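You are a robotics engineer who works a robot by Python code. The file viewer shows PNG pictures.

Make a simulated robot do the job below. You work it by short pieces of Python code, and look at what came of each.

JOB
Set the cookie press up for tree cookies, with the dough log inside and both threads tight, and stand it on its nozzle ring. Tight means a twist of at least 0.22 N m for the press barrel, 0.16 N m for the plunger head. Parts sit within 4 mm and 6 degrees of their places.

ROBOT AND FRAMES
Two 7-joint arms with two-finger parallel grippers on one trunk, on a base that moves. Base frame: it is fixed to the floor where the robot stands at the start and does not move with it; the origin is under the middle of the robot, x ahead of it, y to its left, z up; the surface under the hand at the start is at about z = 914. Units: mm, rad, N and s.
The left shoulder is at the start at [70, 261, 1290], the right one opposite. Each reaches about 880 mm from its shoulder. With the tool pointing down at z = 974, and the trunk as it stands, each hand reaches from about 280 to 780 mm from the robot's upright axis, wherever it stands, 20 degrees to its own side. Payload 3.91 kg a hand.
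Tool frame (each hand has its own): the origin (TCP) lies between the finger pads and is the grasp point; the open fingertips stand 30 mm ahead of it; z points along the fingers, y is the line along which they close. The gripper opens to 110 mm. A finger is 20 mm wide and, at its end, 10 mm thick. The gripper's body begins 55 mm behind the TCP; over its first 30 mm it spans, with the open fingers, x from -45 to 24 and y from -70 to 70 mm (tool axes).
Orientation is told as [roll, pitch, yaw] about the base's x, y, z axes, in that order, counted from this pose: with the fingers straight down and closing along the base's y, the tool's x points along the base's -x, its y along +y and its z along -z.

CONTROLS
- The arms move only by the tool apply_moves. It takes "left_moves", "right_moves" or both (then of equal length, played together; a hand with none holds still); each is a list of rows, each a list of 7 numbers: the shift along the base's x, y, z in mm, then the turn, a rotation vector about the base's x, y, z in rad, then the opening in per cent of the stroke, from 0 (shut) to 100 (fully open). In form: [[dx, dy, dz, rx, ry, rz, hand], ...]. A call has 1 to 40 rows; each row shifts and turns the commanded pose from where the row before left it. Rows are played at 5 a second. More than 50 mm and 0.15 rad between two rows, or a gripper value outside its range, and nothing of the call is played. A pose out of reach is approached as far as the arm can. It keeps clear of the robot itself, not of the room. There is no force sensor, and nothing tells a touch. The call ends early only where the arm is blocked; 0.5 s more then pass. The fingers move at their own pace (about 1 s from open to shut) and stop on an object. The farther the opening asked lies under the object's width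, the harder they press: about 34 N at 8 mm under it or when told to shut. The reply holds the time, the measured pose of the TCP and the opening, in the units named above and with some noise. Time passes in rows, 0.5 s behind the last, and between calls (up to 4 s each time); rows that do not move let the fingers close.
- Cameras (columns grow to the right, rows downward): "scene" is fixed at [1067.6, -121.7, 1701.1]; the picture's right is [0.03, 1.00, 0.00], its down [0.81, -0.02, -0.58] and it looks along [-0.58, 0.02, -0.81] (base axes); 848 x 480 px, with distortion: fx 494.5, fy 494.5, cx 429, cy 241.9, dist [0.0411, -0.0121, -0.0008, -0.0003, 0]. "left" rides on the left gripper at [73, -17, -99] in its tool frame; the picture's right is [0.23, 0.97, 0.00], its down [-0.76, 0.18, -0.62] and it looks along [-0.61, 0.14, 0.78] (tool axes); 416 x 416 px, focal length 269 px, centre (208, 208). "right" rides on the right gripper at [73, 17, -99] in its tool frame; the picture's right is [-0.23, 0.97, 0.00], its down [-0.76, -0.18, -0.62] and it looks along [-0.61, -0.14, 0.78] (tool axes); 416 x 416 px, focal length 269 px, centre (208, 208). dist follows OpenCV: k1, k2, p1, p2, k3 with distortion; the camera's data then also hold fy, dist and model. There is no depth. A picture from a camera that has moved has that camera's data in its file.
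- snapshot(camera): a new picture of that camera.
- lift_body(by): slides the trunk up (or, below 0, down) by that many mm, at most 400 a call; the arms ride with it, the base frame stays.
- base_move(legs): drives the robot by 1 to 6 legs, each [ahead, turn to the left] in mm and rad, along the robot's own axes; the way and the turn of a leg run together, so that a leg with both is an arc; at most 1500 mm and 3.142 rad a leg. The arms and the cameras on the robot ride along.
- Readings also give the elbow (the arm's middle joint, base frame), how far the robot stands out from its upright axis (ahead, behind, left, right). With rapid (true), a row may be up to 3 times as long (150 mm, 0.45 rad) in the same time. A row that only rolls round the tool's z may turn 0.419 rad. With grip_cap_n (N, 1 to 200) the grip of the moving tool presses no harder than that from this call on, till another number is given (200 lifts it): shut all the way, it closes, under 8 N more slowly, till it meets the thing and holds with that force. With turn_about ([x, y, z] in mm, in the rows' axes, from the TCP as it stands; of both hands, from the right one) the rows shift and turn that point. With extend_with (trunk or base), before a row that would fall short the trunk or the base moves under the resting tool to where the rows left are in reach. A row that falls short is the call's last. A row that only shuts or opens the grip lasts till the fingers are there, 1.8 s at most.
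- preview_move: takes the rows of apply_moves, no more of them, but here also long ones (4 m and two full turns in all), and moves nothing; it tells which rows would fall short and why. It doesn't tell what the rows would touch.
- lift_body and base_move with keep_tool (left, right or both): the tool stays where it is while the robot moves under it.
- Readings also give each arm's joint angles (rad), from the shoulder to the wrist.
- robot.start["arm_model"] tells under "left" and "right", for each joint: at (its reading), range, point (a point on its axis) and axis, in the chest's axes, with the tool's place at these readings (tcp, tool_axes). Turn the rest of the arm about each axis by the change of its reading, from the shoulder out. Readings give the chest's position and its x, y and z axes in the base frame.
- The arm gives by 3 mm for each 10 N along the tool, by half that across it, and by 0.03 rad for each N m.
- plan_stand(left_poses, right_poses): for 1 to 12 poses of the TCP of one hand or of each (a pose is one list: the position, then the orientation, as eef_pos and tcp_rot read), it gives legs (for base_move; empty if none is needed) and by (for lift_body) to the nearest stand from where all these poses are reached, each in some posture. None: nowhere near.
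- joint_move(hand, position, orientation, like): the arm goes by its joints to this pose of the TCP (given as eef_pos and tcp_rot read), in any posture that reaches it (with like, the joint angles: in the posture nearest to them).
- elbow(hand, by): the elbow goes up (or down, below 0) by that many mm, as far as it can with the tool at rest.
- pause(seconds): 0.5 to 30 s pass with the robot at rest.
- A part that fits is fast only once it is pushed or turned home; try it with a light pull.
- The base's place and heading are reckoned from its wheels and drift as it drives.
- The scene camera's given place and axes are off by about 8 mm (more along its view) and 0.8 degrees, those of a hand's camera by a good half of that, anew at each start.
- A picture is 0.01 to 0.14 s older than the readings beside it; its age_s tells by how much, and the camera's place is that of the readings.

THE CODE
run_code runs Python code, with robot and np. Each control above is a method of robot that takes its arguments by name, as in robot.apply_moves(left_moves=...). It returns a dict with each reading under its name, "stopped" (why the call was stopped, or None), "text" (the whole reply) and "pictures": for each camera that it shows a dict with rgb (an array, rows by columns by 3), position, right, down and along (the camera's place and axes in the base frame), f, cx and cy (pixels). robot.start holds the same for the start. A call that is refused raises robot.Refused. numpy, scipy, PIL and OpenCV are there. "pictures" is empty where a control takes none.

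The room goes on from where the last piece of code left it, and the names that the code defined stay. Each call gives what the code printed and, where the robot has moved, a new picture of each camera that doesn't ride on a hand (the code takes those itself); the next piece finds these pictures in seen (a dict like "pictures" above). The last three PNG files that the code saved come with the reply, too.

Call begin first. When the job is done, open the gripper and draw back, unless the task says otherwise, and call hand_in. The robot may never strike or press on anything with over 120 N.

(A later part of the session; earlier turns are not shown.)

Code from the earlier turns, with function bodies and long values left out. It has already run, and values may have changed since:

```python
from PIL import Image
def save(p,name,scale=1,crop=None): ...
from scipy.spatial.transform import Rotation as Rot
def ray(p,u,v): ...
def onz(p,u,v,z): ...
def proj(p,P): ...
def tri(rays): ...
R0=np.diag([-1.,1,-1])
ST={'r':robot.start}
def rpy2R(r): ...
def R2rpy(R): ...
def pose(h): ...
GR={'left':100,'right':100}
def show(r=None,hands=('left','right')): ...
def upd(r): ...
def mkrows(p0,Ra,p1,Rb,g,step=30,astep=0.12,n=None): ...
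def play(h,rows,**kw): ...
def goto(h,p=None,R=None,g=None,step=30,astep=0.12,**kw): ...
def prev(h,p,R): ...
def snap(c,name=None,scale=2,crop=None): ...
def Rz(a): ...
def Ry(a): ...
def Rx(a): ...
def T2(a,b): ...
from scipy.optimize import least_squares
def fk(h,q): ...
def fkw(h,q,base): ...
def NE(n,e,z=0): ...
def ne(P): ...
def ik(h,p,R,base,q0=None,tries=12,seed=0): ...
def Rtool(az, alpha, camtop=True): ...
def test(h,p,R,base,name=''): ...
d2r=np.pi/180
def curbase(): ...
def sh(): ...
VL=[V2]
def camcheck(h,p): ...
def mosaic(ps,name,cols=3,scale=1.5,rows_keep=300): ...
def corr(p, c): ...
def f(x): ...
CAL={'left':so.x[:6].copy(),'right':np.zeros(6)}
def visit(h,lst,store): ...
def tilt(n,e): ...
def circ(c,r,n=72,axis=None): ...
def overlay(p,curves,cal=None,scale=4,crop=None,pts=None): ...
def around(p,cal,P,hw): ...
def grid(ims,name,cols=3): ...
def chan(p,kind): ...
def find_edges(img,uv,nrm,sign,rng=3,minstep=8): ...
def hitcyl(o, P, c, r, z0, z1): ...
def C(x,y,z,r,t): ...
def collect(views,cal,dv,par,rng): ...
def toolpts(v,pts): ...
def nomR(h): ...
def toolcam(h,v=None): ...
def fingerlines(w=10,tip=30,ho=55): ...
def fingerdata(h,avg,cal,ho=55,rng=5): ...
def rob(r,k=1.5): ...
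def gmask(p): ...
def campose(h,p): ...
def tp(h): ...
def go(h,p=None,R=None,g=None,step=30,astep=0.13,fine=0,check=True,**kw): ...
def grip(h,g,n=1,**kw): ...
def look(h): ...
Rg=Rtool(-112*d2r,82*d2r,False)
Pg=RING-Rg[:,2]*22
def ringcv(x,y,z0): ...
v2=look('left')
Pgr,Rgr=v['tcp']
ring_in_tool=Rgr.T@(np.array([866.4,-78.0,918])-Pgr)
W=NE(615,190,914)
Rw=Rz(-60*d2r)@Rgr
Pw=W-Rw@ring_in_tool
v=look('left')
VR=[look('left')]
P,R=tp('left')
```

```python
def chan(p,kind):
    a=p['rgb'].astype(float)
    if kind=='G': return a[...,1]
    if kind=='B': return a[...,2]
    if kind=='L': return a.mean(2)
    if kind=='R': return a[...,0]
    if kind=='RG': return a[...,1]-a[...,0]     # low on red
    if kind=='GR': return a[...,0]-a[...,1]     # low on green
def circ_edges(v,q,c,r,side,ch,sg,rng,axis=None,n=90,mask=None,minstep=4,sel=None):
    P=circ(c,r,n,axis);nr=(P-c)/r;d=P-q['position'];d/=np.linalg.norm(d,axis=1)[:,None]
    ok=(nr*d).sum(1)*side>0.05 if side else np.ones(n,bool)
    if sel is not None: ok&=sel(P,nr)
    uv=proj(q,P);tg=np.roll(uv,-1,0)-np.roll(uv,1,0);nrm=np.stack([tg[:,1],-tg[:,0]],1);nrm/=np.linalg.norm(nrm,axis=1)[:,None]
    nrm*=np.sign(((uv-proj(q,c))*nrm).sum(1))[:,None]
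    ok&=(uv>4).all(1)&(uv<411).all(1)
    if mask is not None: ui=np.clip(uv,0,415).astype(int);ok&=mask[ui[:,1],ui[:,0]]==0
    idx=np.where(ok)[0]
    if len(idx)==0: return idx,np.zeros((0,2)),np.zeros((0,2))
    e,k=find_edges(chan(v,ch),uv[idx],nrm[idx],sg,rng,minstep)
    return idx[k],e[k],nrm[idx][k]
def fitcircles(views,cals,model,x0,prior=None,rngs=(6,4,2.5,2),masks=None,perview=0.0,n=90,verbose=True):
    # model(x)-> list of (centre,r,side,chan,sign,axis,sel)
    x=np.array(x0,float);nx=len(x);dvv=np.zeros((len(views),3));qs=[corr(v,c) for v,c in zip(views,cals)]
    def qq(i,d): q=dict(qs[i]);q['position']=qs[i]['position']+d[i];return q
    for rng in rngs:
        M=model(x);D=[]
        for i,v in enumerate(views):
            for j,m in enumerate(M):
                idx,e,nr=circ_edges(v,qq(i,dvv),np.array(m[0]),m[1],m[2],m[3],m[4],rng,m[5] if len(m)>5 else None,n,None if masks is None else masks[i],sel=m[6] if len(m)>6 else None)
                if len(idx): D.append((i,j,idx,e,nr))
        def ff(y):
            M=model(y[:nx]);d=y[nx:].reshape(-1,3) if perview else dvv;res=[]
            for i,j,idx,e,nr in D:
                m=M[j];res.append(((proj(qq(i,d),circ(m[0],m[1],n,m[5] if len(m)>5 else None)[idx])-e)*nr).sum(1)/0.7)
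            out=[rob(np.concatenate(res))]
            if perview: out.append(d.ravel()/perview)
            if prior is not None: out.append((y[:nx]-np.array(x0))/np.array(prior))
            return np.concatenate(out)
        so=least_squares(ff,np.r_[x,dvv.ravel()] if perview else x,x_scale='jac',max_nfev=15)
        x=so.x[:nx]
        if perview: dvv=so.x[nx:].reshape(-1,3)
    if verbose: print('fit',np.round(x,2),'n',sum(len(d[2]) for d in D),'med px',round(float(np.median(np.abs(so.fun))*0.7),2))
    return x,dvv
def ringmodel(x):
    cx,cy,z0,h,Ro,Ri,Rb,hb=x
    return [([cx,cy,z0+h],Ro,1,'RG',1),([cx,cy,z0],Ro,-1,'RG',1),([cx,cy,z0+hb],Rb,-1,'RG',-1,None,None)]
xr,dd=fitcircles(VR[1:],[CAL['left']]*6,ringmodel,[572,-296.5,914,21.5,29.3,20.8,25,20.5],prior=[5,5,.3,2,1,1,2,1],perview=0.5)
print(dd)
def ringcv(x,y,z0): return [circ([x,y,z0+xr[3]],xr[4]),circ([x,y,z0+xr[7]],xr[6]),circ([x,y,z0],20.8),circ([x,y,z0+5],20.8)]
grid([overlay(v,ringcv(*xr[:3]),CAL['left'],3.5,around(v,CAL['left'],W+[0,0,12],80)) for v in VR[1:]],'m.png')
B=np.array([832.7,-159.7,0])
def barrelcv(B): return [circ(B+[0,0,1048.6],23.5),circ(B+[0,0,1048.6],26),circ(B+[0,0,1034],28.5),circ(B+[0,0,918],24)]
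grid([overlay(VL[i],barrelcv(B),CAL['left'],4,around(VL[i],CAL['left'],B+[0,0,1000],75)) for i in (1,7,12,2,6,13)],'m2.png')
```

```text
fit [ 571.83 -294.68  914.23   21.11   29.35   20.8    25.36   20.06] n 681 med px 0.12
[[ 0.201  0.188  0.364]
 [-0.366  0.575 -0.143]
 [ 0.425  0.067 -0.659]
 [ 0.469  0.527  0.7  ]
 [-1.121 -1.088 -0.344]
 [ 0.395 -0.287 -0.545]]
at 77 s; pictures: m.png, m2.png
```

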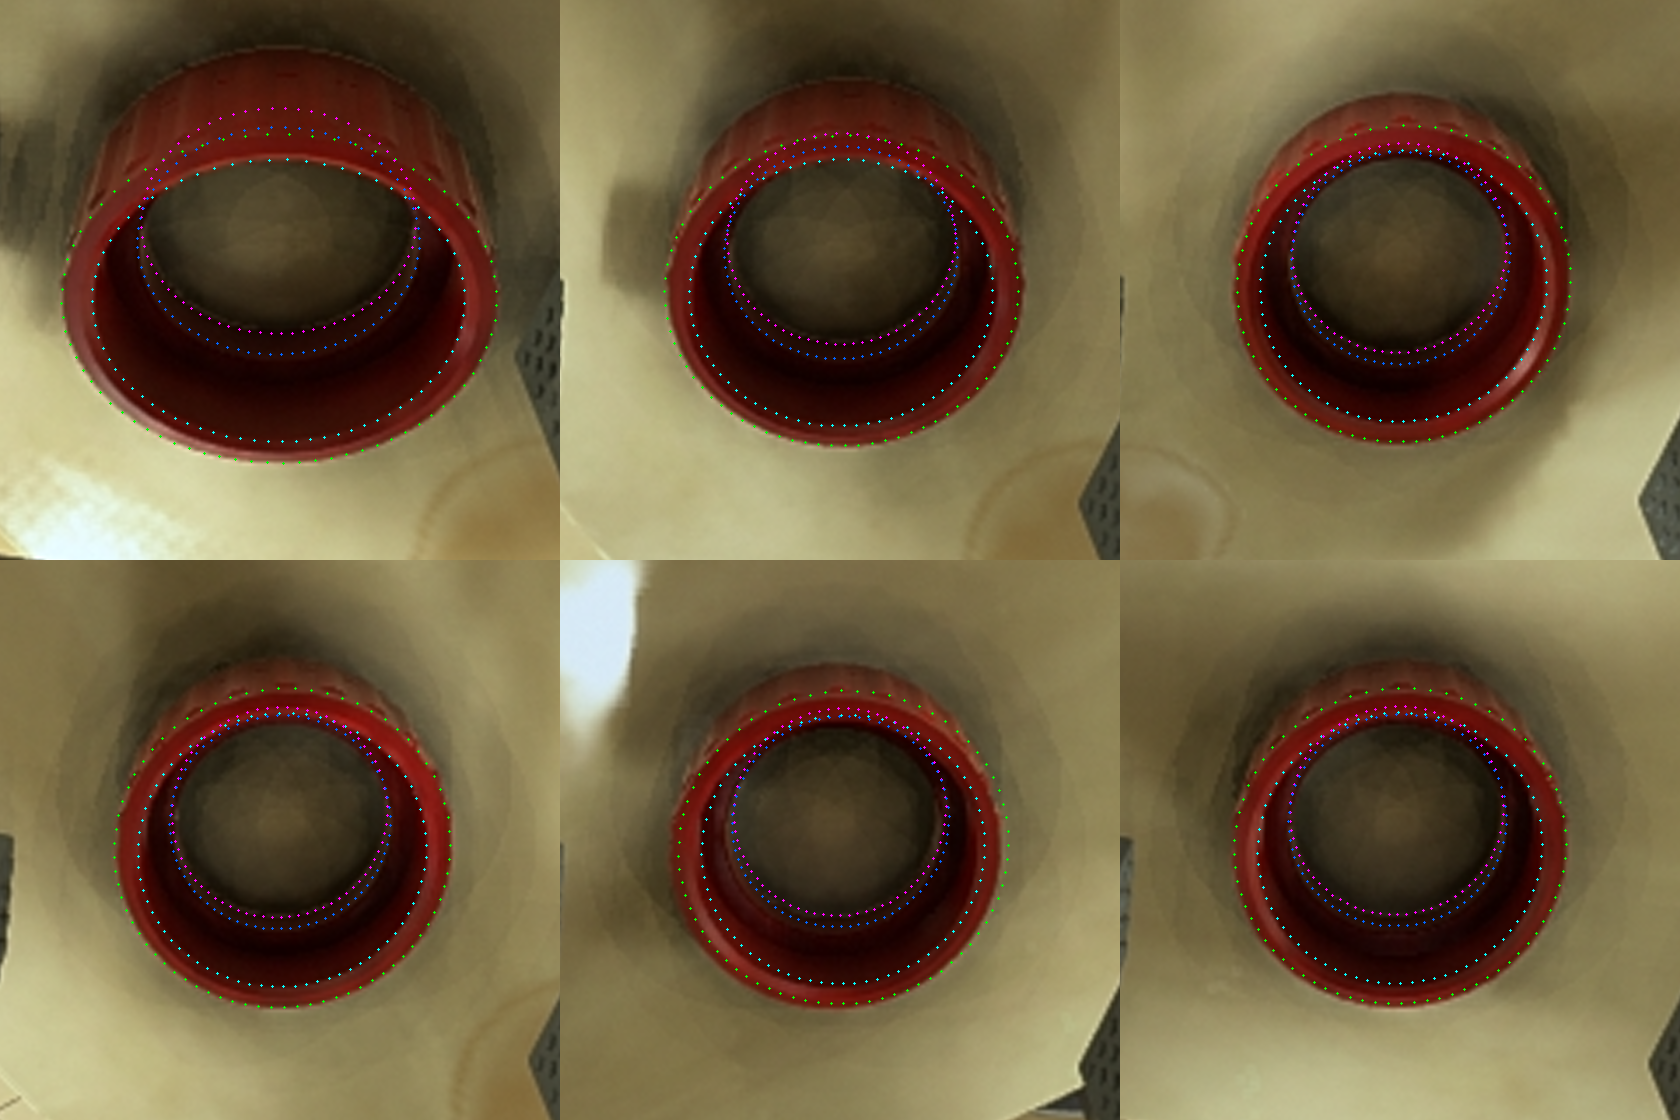

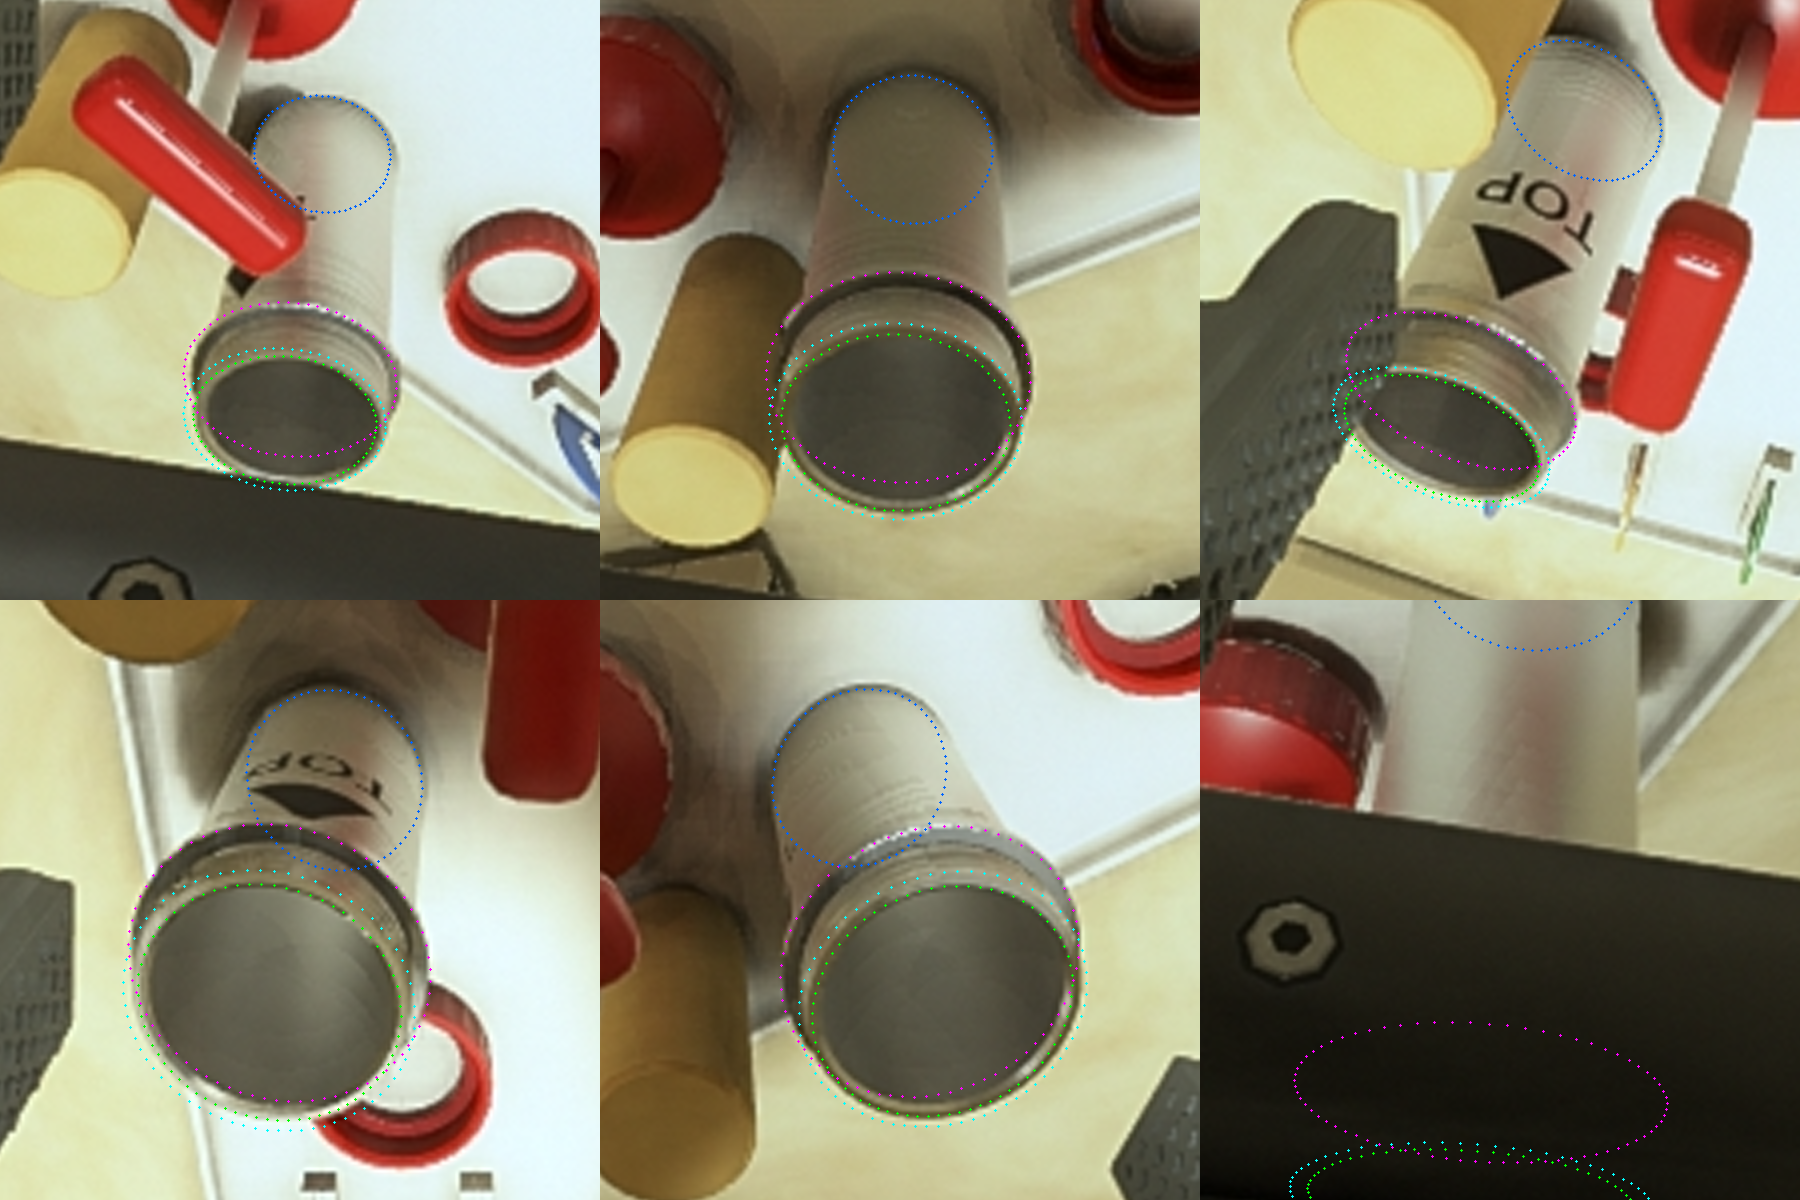

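```python
RW=xr[:3].copy()
go('left',NE(600,250,1080),Rz(140*d2r)@R0)
r=upd(robot.lift_body(by=110));sh()
base=curbase()
Rdisc=Rtool(-32*d2r,12*d2r)
Dc=np.array([837.3,29.2,943.])
Pd=Dc-Rdisc[:,2]*25+Rdisc[:,0]*3
print(ne(Pd))
qg=ik('left',Pd,Rdisc,base,q0=[-0.33,0.35,0.11,1.72,0.11,-0.07,-2.75],tries=1)[0];print(qg,ne(fkw('left',qg,base)[2][3]))
Ppre=NE(600,420,1160)
test('left',Ppre,Rdisc,base)
test('left',Ppre,Rtool(-50*d2r,20*d2r),base)
q0=np.array(ST['r']['left_joint angles'])
q1=ik('left',Ppre,Rtool(-50*d2r,20*d2r),base,q0=[0,0.6,-0.6,2.1,0.4,-0.4,-2.4],tries=1)[0]
for t in np.linspace(0,1,9):
    P,R,pts=fkw('left',q0+(q1-q0)*t,base);print(np.round(ne(P)),np.round(ne(pts[3])),np.round(ne(pts[5])),np.round(ne(R[:,2]),2))
P0,Ra=tp('left')
rows=mkrows(P0,Ra,NE(600,250,1190),Rtool(-70*d2r,20*d2r),75,n=4)+mkrows(NE(600,250,1190),Rtool(-70*d2r,20*d2r),Ppre,Rtool(-45*d2r,15*d2r),75,n=2)+mkrows(Ppre,Rtool(-45*d2r,15*d2r),Pd+[0,0,80],Rdisc,75,n=2)+[[0,0,-80,0,0,0,75]]
print(robot.preview_move(left_moves=rows)['text'])
```

```text
left at [ 602.6 -243.6 1080.5] ne [ 601.  248. 1080.] err [-0.7 -1.7  0.5] [-0.5 -0.4 -4.3] open 82.4 q [ 2.    0.24 -2.04  1.96 -1.09  0.25  0.17] elb [ 540.  463. 1441.]
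left ne [ 599.7  250.3 1188.5] xyz [603.4, -241.4, 1188.5] rpy [0.001, 0.002, 2.44] open 82.4 q [2.018, 0.243, -2.047, 1.967, -1.077, 0.264, 0.171] elb [ 540.  462. 1554.]
right ne [ 572.2 -164.5 1350.7] xyz [293.2, -518.2, 1350.7] rpy [0.004, -0.006, -0.759] open 110.2 q [2.475, 0.717, -2.107, 2.101, -1.332, 0.609, 2.848] elb [ 411. -353. 1630.]
stopped None t 80.4 chest [184.9, -1.1, 1402.3] out [569.0, 284.0, 394.0, 568.0]
[553.862 602.143 951.132]
[-0.405  0.662 -0.3    1.781  0.577 -0.148 -2.529] [ 100.756  613.738 1111.215]
 left 
     [-0.09  0.09 -0.39  2.46  0.91 -0.83  2.58] elb [ 193.  412. 1023.]
     [ 1.    0.85 -1.52  2.46 -0.96 -1.96 -0.57] elb [ 423.  659. 1257.]
 left 
     [-0.08  0.43  0.06  2.48 -0.55 -1.05 -2.28] elb [ 197.  551. 1058.]
     [-0.07  0.65 -0.27  2.48  0.02 -1.06 -2.51] elb [ 201.  614. 1096.]
[ 599.  250. 1188.] [ 540.  461. 1551.] [ 599.  250. 1378.] [ 0.  0. -1.]
[ 551.  153. 1161.] [ 563.  471. 1464.] [ 565.  216. 1340.] [-0.08 -0.33 -0.94]
[ 515.   79. 1177.] [ 565.  483. 1373.] [ 536.  200. 1322.] [-0.11 -0.64 -0.76]
[ 510.   41. 1218.] [ 543.  496. 1287.] [ 518.  205. 1314.] [-0.04 -0.86 -0.5 ]
[ 538.   48. 1257.] [ 501.  510. 1208.] [ 509.  229. 1305.] [ 0.15 -0.96 -0.25]
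[ 583.   99. 1270.] [ 441.  525. 1144.] [ 502.  270. 1289.] [ 0.43 -0.9  -0.1 ]
[ 622.  187. 1251.] [ 366.  540. 1097.] [ 489.  322. 1267.] [ 0.7  -0.71 -0.08]
[ 631.  299. 1208.] [ 282.  557. 1072.] [ 462.  380. 1243.] [ 0.89 -0.42 -0.18]
[ 600.  420. 1160.] [ 194.  573. 1070.] [ 422.  437. 1225.] [ 0.94 -0.09 -0.34]
left hand would fall short: row 5, 6, 7, 8, 9 (row 5: the arm would meet the robot's body; short by 21.0 mm and 0.052 rad; another posture of the arm reaches the last pose; with extend_with the robot looks for a place from which the rows are in reach)
at 80 s; pictures: scene
```

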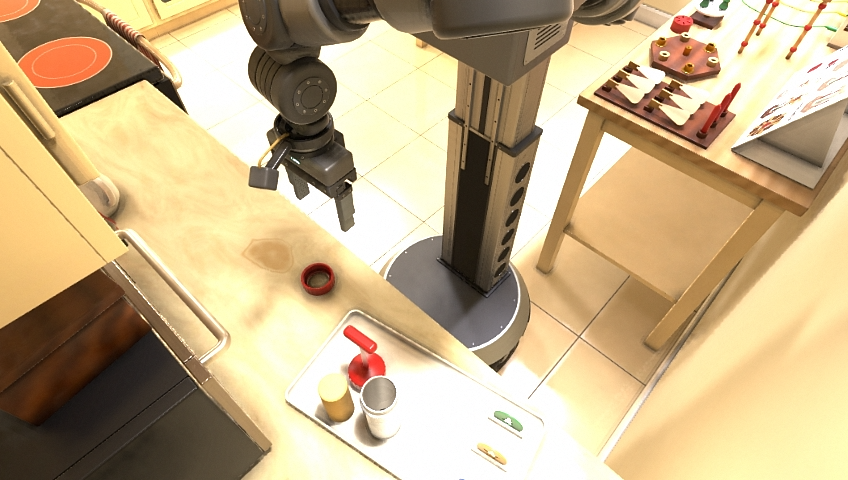

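```python
Ppre=NE(680,430,1170);Rpre=Rtool(-45*d2r,10*d2r)
q1=ik('left',Ppre,Rpre,base,q0=[0,0.5,-0.3,2.1,0.2,-0.6,-2.5],tries=1)[0];print(q1)
for t in np.linspace(0,1,7):
    P,R,pts=fkw('left',q0+(q1-q0)*t,base);print(np.round(ne(P)),np.round(ne(pts[3])),np.round(ne(pts[5])))
r=upd(robot.joint_move(hand='left',position=list(map(float,Ppre)),orientation=list(map(float,R2rpy(Rpre))),like=list(map(float,q1))))
sh()
VD=[look('left')];save(VD[0],'a.png',2)
P0,Ra=tp('left')
P1=NE(600,590,1100)
rows=mkrows(P0,Ra,P1,Rdisc,75,n=2)+mkrows(P1,Rdisc,Pd-Rdisc[:,2]*30+[0,0,60],Rdisc,75,n=2)+[[0,0,-60,0,0,0,75]]+[list(Rdisc[:,2]*30)+[0,0,0,75]]
print(robot.preview_move(left_moves=rows)['text'])
```

```text
[ 0.259  0.755 -0.765  2.244  0.682 -0.872 -2.761]
[ 599.  250. 1188.] [ 540.  461. 1551.] [ 599.  250. 1378.]
[ 560.  129. 1164.] [ 560.  491. 1451.] [ 575.  225. 1327.]
[ 554.   57. 1204.] [ 550.  521. 1351.] [ 557.  221. 1300.]
[ 597.   61. 1255.] [ 512.  550. 1262.] [ 548.  243. 1282.]
[ 661.  143. 1270.] [ 450.  580. 1191.] [ 542.  291. 1259.]
[ 699.  278. 1234.] [ 372.  608. 1145.] [ 526.  357. 1231.]
[ 680.  430. 1170.] [ 289.  636. 1127.] [ 493.  432. 1203.]
left ne [ 681.   430.7 1170.4] xyz [787.8, -169.6, 1170.4] rpy [0.01, 1.397, 2.365] open 82.4 q [0.764, 0.916, -1.56, 2.231, 1.183, -0.887, -2.69] elb [ 370.  674. 1224.]
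right ne [ 571.9 -163.3 1351.2] xyz [293.8, -517.1, 1351.2] rpy [0.004, -0.006, -0.759] open 110.2 q [2.471, 0.717, -2.107, 2.103, -1.33, 0.606, 2.85] elb [ 411. -356. 1633.]
stopped None t 84.0 chest [183.7, -0.2, 1403.7] out [586.0, 284.0, 608.0, 567.0]
every row is in reach
at 84 s; pictures: scene, a.png
```

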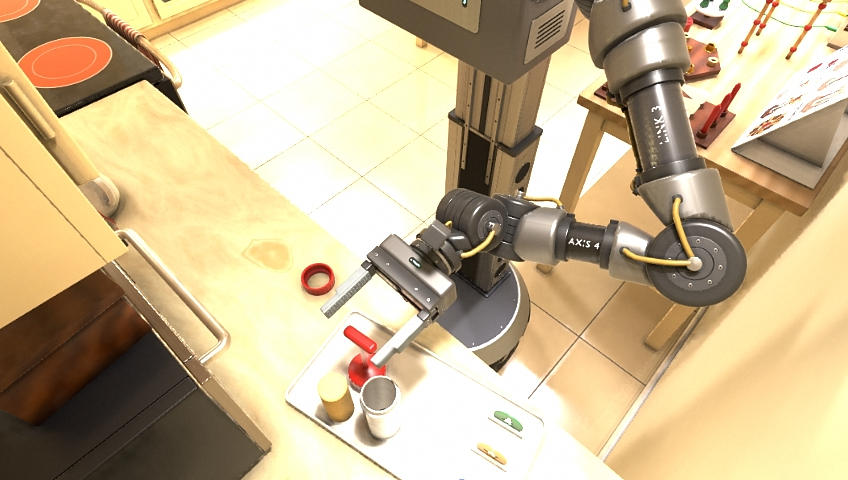

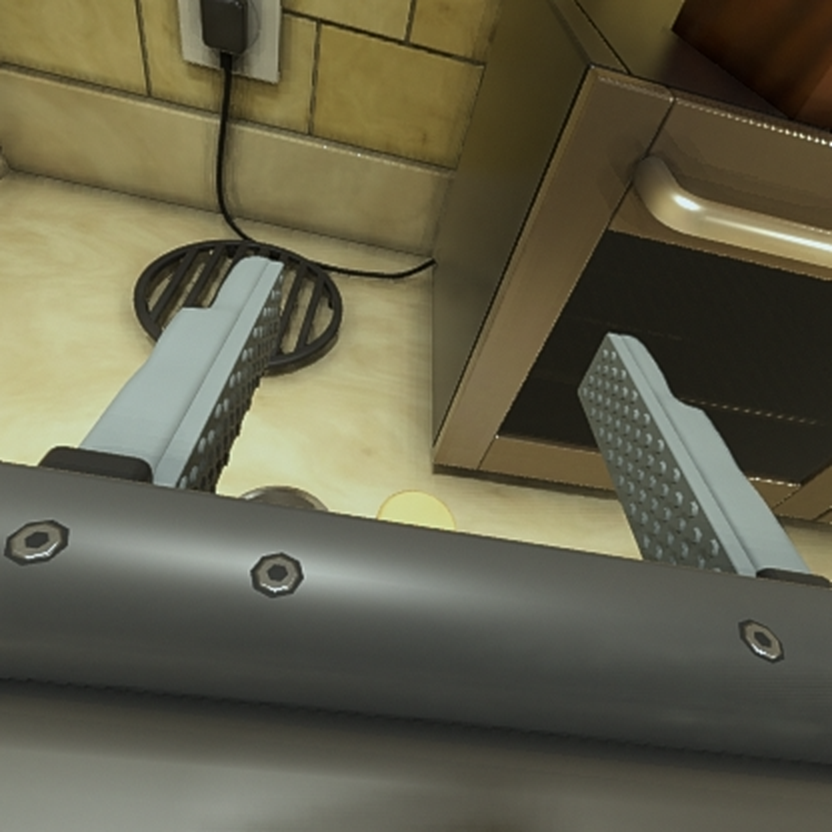

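```python
r=upd(robot.elbow(hand='left',by=-130));sh()
def gosafe(h,P,R,n,lim=640,**kw):
    p0,Ra=tp(h);rv=Rot.from_matrix(R@Ra.T).as_rotvec()
    for k in range(1,n+1):
        go(h,p0+(P-p0)*k/n,Rot.from_rotvec(rv*k/n).as_matrix()@Ra,**kw)
        o=ST['r']['stands out'][2];print('   out left',o)
        if o>lim: raise RuntimeError('elbow near wall')
gosafe('left',NE(600,560,1090),Rdisc,4,lim=615)
VD.append(look('left'));save(VD[-1],'a.png',2)
```

```text
left ne [ 679.   431.7 1169.8] xyz [787.0, -167.5, 1169.8] rpy [0.007, 1.395, 2.363] open 82.4 q [0.129, 0.613, -0.499, 2.239, 0.452, -0.859, -2.787] elb [ 261.  596. 1091.]
right ne [ 571.6 -163.6 1351.4] xyz [293.4, -517.2, 1351.4] rpy [0.004, -0.006, -0.759] open 110.2 q [2.47, 0.717, -2.107, 2.103, -1.33, 0.604, 2.852] elb [ 411. -356. 1633.]
stopped None t 85.8 chest [183.2, -0.3, 1404.2] out [586.0, 284.0, 544.0, 568.0]
left at [ 795.6 -132.7 1150.3] ne [ 661.  462. 1150.] err [ 0.2 -0.6 -0.3] [ 6.1  3.1 -2.8] open 82.4 q [ 0.03  0.66 -0.46  2.25  0.51 -0.81 -2.79] elb [ 233.  613. 1096.]
   out left 559.0
left at [ 804.   -94.9 1130.3] ne [ 640.  495. 1130.] err [ 0.3  0.  -0. ] [-0.1 -2.4  0.5] open 82.4 q [-0.08  0.69 -0.42  2.24  0.56 -0.73 -2.78] elb [ 196.  623. 1102.]
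   out left 572.0
left at [ 811.6  -57.7 1109.8] ne [ 620.  527. 1110.] err [-0.5  0.  -0.4] [-5.7 -0.9  0.5] open 82.4 q [-0.18  0.73 -0.38  2.22  0.61 -0.66 -2.74] elb [ 168.  635. 1118.]
   out left 585.0
left at [ 820.3  -20.7 1088.7] ne [ 600.  560. 1089.] err [-0.2 -0.2 -1.3] [ 3.3 -0.8  2.7] open 82.4 q [-0.27  0.76 -0.34  2.18  0.65 -0.61 -2.7 ] elb [ 147.  640. 1122.]
   out left 595.0
at 90 s; pictures: scene, a.png
```

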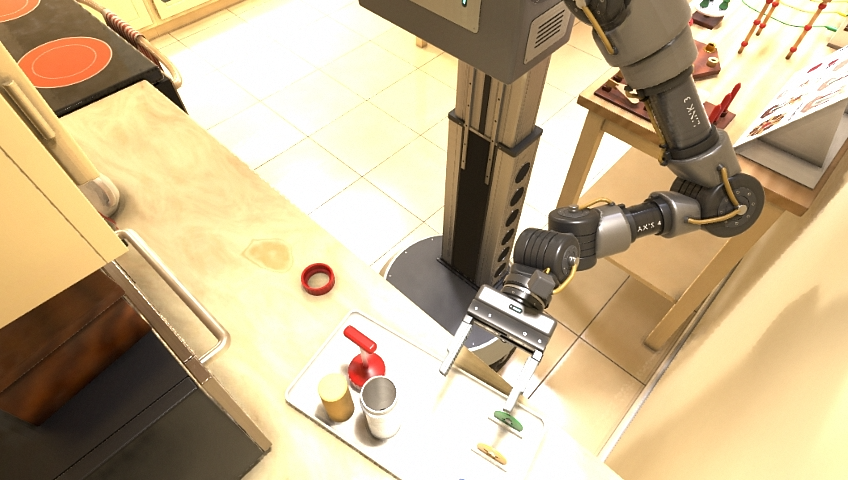

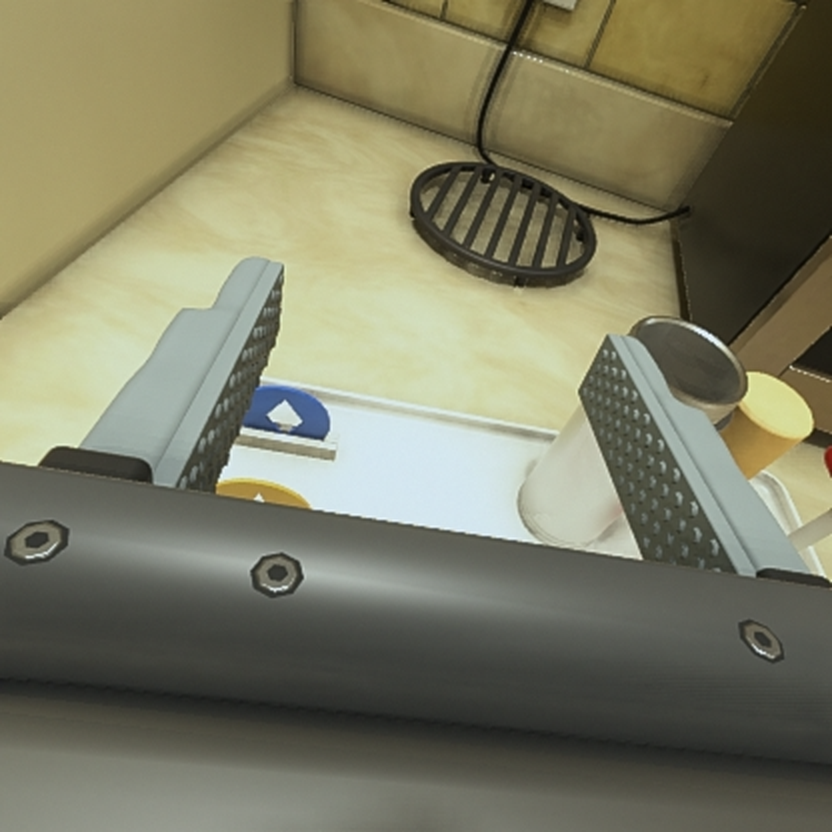

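```python
r=upd(robot.elbow(hand='left',by=-30));sh()
zt=Rdisc[:,2]
gosafe('left',Pd-zt*35+[0,0,70],Rdisc,3,lim=630)
VD.append(look('left'))
gosafe('left',Pd-zt*35+[0,0,15],Rdisc,2,lim=630)
VD.append(look('left'))
Dax=np.array([np.cos(-32*d2r),np.sin(-32*d2r),0])
grid([overlay(v,[circ(Dc,24,axis=Dax)],CAL['left'],2.2,(0,0,416,300)) for v in VD[-2:]],'m.png',2)
```

```text
left ne [ 598.6  560.3 1089.6] xyz [819.7, -19.4, 1089.6] rpy [-0.02, 1.362, 2.564] open 82.4 q [-0.316, 0.6, -0.131, 2.185, 0.431, -0.599, -2.738] elb [ 122.  600. 1096.]
right ne [ 571.7 -164.  1351.9] xyz [293.2, -517.5, 1351.9] rpy [0.004, -0.006, -0.759] open 110.2 q [2.47, 0.717, -2.107, 2.103, -1.328, 0.604, 2.852] elb [ 411. -356. 1633.]
stopped None t 91.0 chest [183.4, -1.5, 1405.6] out [516.0, 284.0, 549.0, 568.0]
left at [ 809.2    7.  1069.7] ne [ 573.  572. 1070.] err [-0.4  0.5  0.9] [2.2 0.4 0.4] open 82.4 q [-0.42  0.62 -0.11  2.17  0.45 -0.5  -2.7 ] elb [  95.  605. 1109.]
   out left 556.0
left at [ 800.    32.4 1048.5] ne [ 548.  583. 1049.] err [ 1.2 -0.8 -0.1] [-3.5 -0.8  2.5] open 82.4 q [-0.51  0.63 -0.09  2.13  0.46 -0.39 -2.66] elb [  69.  609. 1119.]
   out left 558.0
left at [ 786.7   61.1 1028.6] ne [ 519.  595. 1029.] err [-1.4  1.1  0.2] [ 3.9 -0.5 -7.6] open 82.4 q [-0.6   0.64 -0.07  2.1   0.47 -0.28 -2.62] elb [  46.  610. 1136.]
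   out left 563.0
left at [ 786.6   60.8 1000.8] ne [ 519.  594. 1001.] err [-0.7  0.2 -0.2] [-7.9 -1.8  5.5] open 82.4 q [-0.57  0.6  -0.1   2.    0.48 -0.21 -2.62] elb [  46.  601. 1124.]
   out left 549.0
left at [790.   58.8 973.8] ne [523. 595. 974.] err [ 1.9 -1.2  0.4] [ 1.4 -4.1  2.4] open 82.4 q [-0.54  0.57 -0.13  1.91  0.47 -0.14 -2.62] elb [  55.  588. 1112.]
   out left 538.0
at 96 s; pictures: scene, m.png
```

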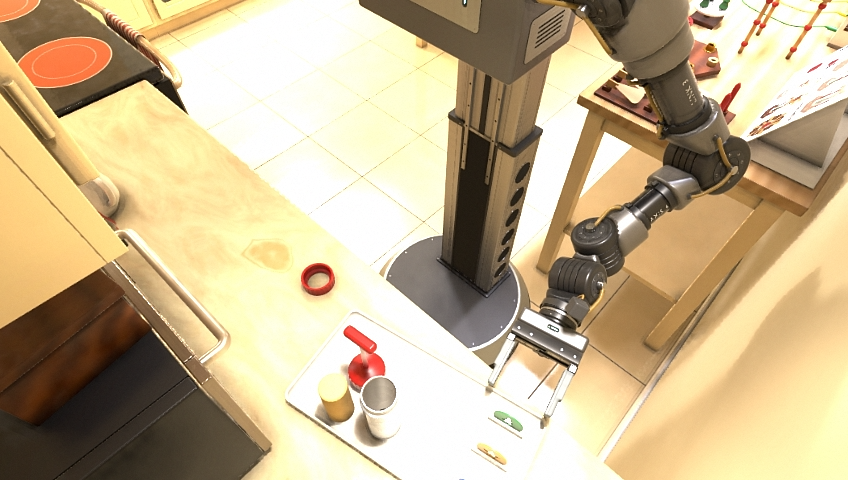

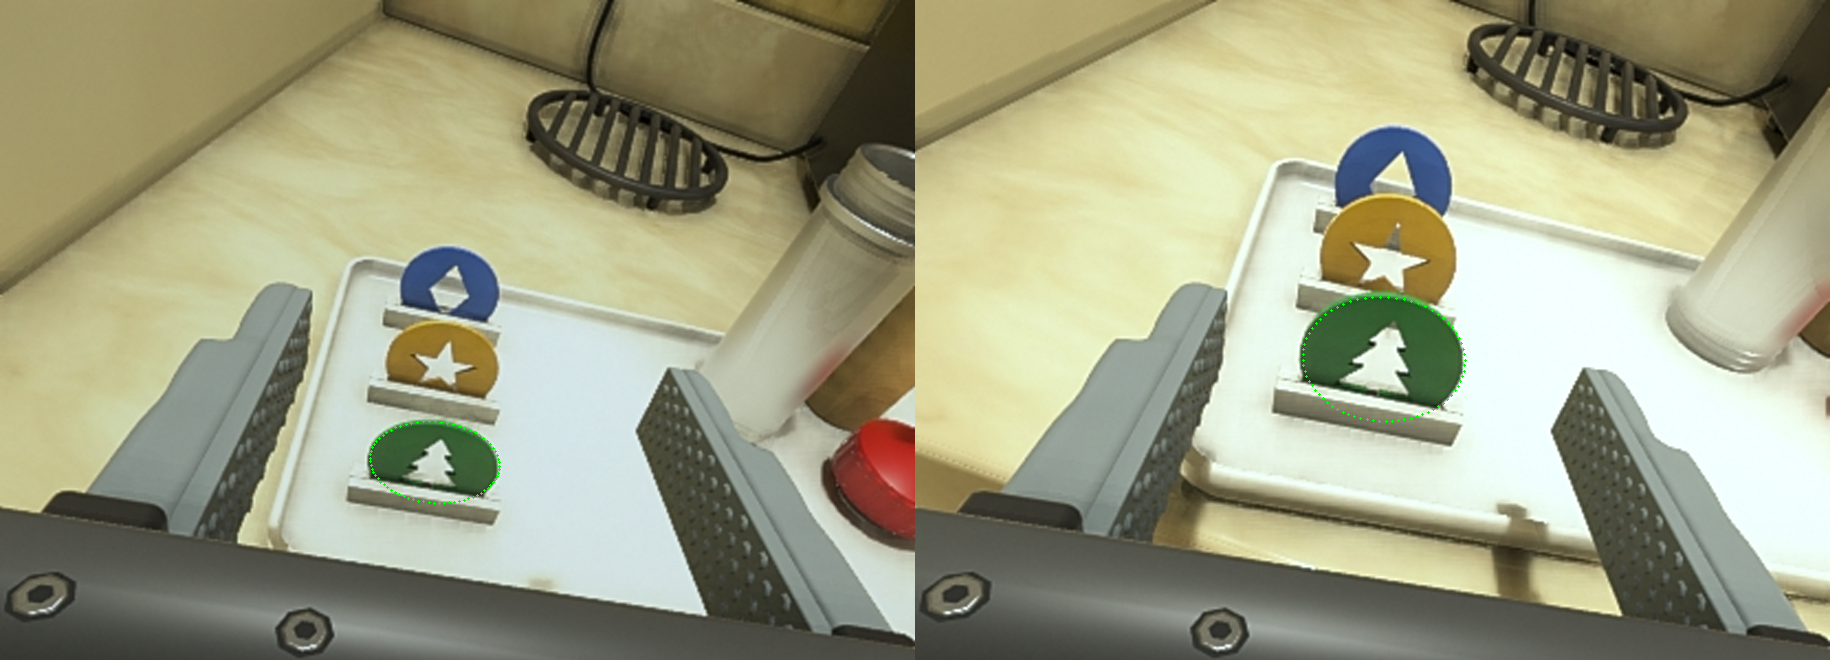

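```python
_ce=circ_edges
def circ_edges(v,q,c,r,side,ch,sg,rng,axis=None,n=90,mask=None,minstep=4,sel=None):
    if isinstance(side,str):
        s_=1 if side=='f+' else -1
        a=np.array([0,0,1.]) if axis is None else np.array(axis)
        side=1 if s_*(a@(q['position']-c))>0 else -1
    return _ce(v,q,c,r,side,ch,sg,rng,axis,n,mask,minstep,sel)
def discaxis(az,le): return np.array([np.cos(az*d2r)*np.cos(le*d2r),np.sin(az*d2r)*np.cos(le*d2r),np.sin(le*d2r)])
def discmodel(x):
    c=x[:3];a=discaxis(x[3],x[4]);sel=lambda P,nr:P[:,2]>937
    return [(c+a*x[6]/2,x[5],'f+','GR',1,a,sel),(c-a*x[6]/2,x[5],'f-','GR',1,a,sel)]
vs=[VD[-2],VD[-1],VL[0],VL[2],VL[4],VL[9],VL[10],VL[11]]
xd,dd=fitcircles(vs,[CAL['left']]*len(vs),discmodel,[*Dc,-32,0,24,2.5],prior=[3,3,2,5,5,1,1],perview=0.6,rngs=(3,2.5,2,2))
print(dd)
def disccv(x): return [circ(m[0],m[1],axis=m[5]) for m in discmodel(x)]
grid([overlay(v,disccv(xd),CAL['left'],6,around(v,CAL['left'],Dc,50)) for v in vs[:6]],'m.png')
q=corr(VD[-1],CAL['left'])
for u,v_ in((1275,378),(1460,404),(1273,411),(1454,443)):
    o,d=ray(q,(u-915+.5)/2.2-.5,(v_+.5)/2.2-.5);a=discaxis(xd[3],0);t=((xd[:3]-a*5.5-o)@a)/(d@a);print(o+d*t)
```

```text
fit [837.49  29.07 943.67 -31.49  -1.13  24.02   0.59] n 357 med px 0.14
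[[-0.188 -0.692  0.576]
 [-0.265 -0.787 -0.328]
 [-0.777  1.309 -0.366]
 [ 0.268  0.335  0.448]
 [ 0.092 -0.147 -0.101]
 [ 0.324  0.297  0.192]
 [ 0.855  0.318 -0.011]
 [-0.316 -0.628 -0.47 ]]
[848.84   58.133 934.681]
[819.631  10.447 938.395]
[848.506  57.588 920.493]
[817.588   7.113 920.898]
at 96 s; pictures: m.png
```

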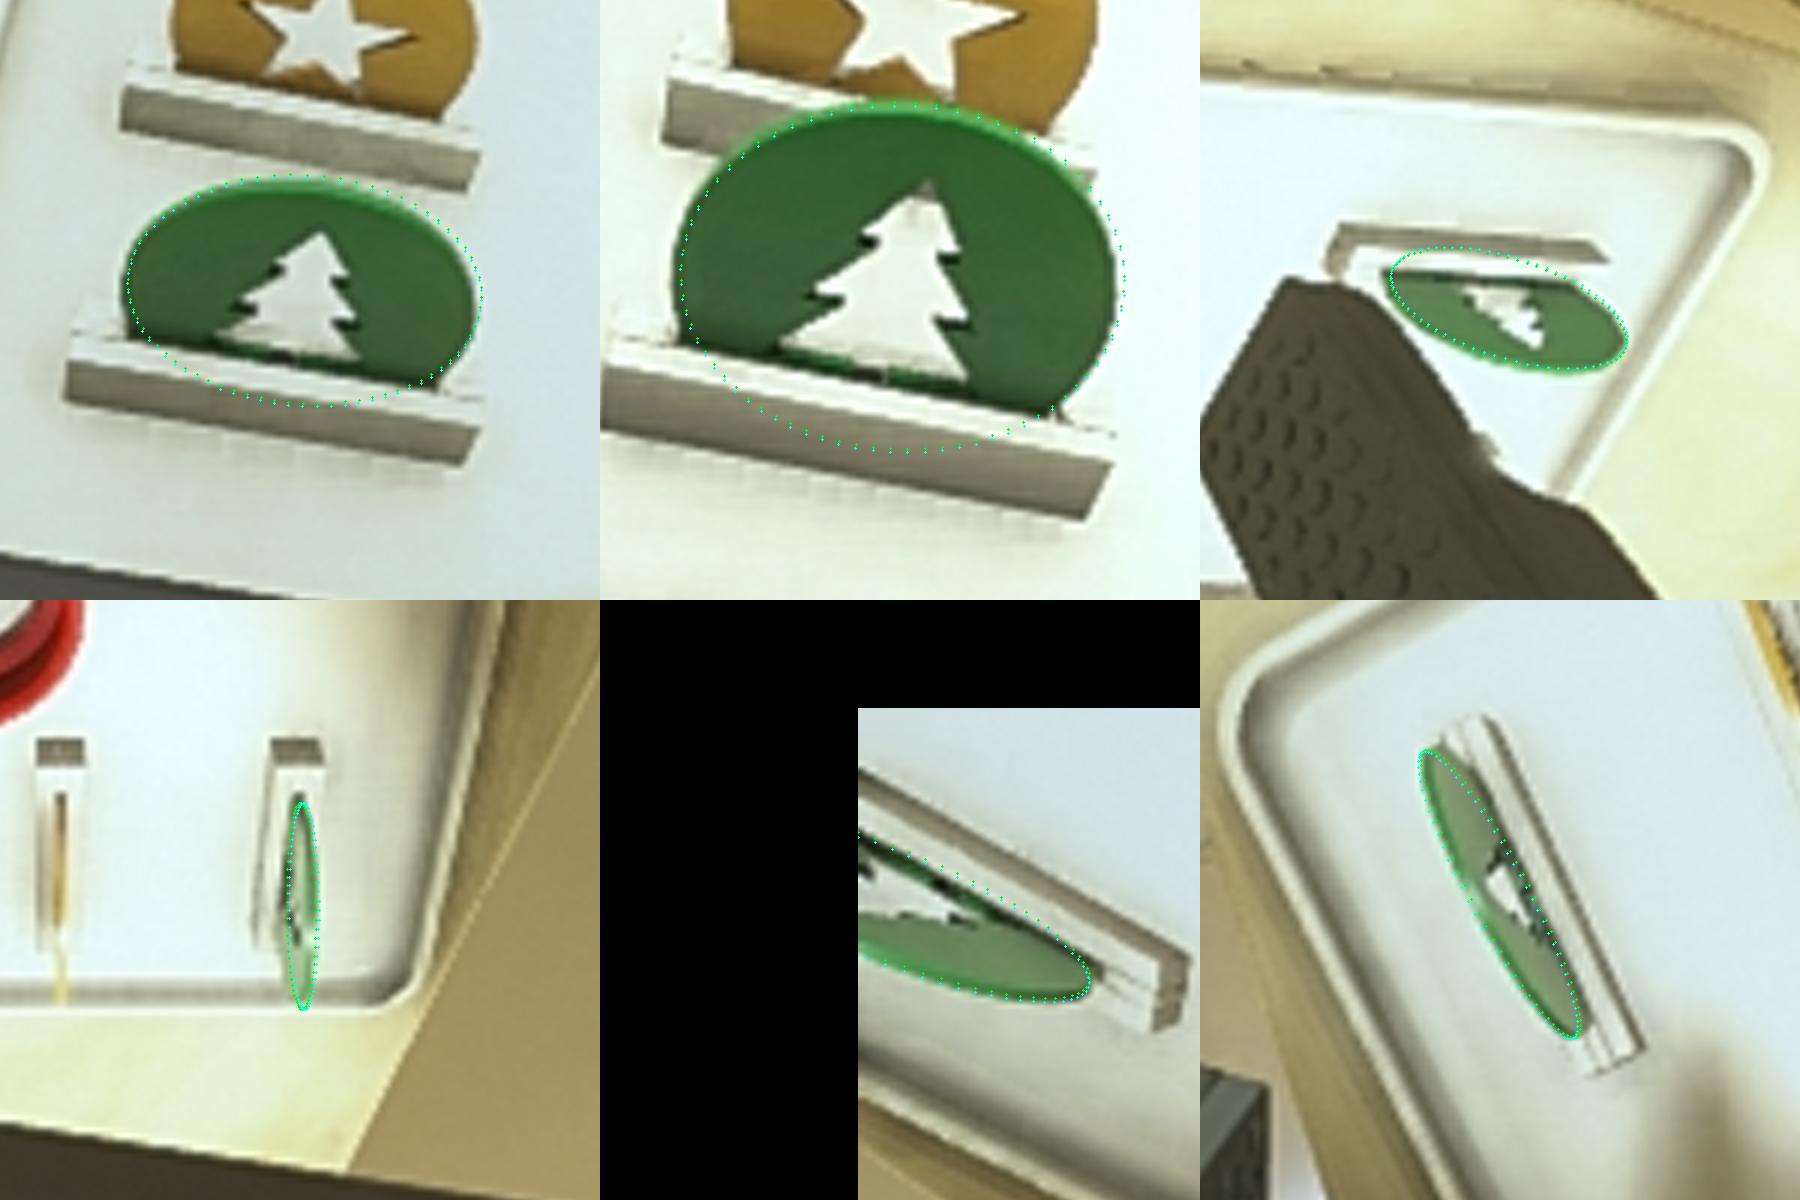

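```python
Dc=xd[:3].copy()
Rdisc=Rtool(-31.7*d2r,6*d2r);zt=Rdisc[:,2];xt=Rdisc[:,0]
Pd=Dc-zt*25.5+xt*4.8
print(Pd)
go('left',Pd-zt*25+[0,0,3],Rdisc,g=60,step=12)
go('left',Pd+[0,0,2.5],Rdisc,step=8)
v=look('left')
def intool(v,P): Pt,R=v['tcp'];return R.T@(np.array(P)-Pt)
def discmodel2(x): return discmodel(np.r_[x[:5],24.0,1.5])
x2,_=fitcircles([v],[CAL['left']],discmodel2,xd[:5],prior=[2,2,2,.5,1],rngs=(5,3,2))
print('disc in tool',intool(v,x2[:3]),intool(v,Dc))
fl=[np.linspace([x,y,30],[x,y,-10],20) for x in(10,-10) for y in (33,-33)]
Image.fromarray(overlay(v,[circ(x2[:3],24,axis=discaxis(*x2[3:5])),toolpts(v,np.concatenate(fl))],CAL['left'],5,(70,70,350,270))).save('m.png')
```

```text
[816.34   42.136 951.108]
left at [794.6  55.7 957. ] ne [528. 596. 957.] err [-0.6  0.5  0.3] [ 2.5  5.7 -5. ] open 66.1 q [-0.49  0.52 -0.15  1.78  0.5   0.04 -2.62] elb [  62.  574. 1097.]
left at [816.5  42.2 953.7] ne [553. 602. 954.] err [0.2 0.1 0.1] [ 1.2  6.8 -4. ] open 66.1 q [-0.42  0.52 -0.16  1.73  0.48  0.02 -2.61] elb [  86.  574. 1092.]
fit [839.46  28.88 942.5  -31.53  -0.46] n 46 med px 0.3
disc in tool [-8.204 -0.823 27.598] [-7.243  0.059 25.711]
at 98 s; pictures: scene, m.png
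```

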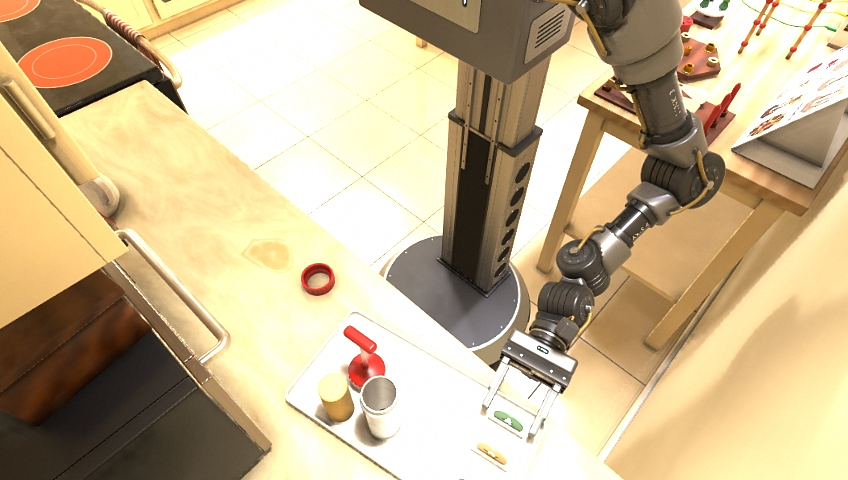

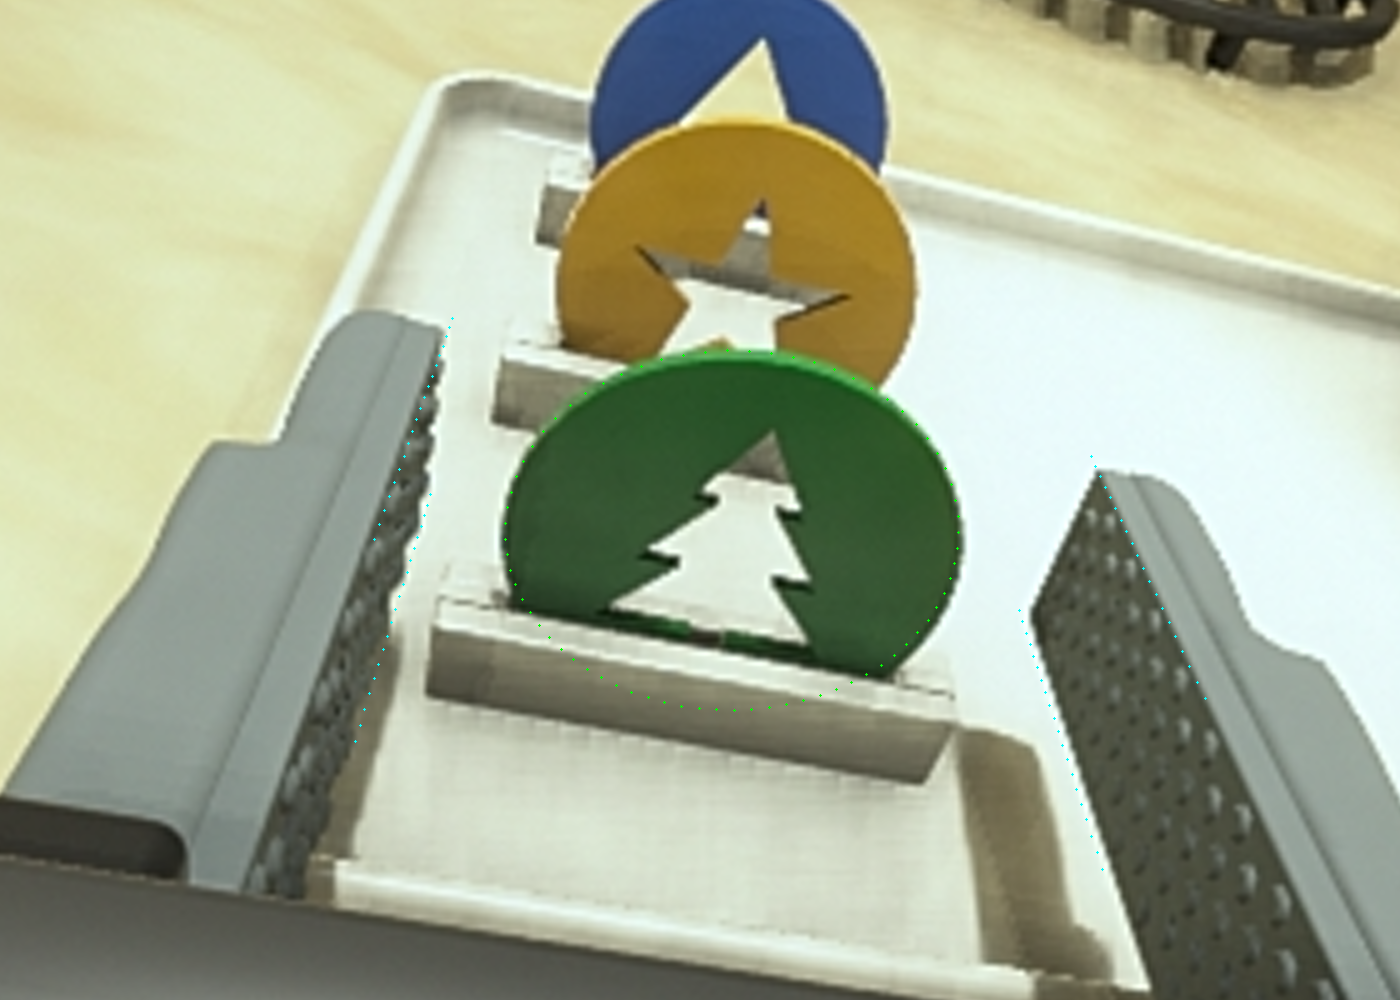

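```python
def rel(h,d,rv=(0,0,0),n=1,hold=1,**kw):
    rows=[list(map(float,np.r_[np.array(d)/n,np.array(rv)/n,GR[h]]))]*n+[[0,0,0,0,0,0,GR[h]]]*hold
    r=play(h,rows,**kw)
    if r['stopped']: raise RuntimeError(r['stopped'])
    return r
rel('left',zt*1.6+Rdisc[:,1]*-0.5+[0,0,-2.6])
grip('left',30,grip_cap_n=12);grip('left',30,n=2)
va=look('left');print(va['tcp'][0],intool(va,Dc))
rel('left',[0,0,10],n=4)
vb=look('left')
rel('left',[0,0,25],n=4)
vc=look('left');print(ST['r']['left_opening'],vc['tcp'][0])
grid([overlay(v,[],None,2.5,(70,70,320,300)) for v in (va,vb,vc)],'m.png')
```

```text
left opening 48.3
left opening 48.3
[817.953  41.232 950.451] [-4.211 -0.    23.617]
48.3 [817.832  41.975 985.002]
at 104 s; pictures: scene, m.png
```

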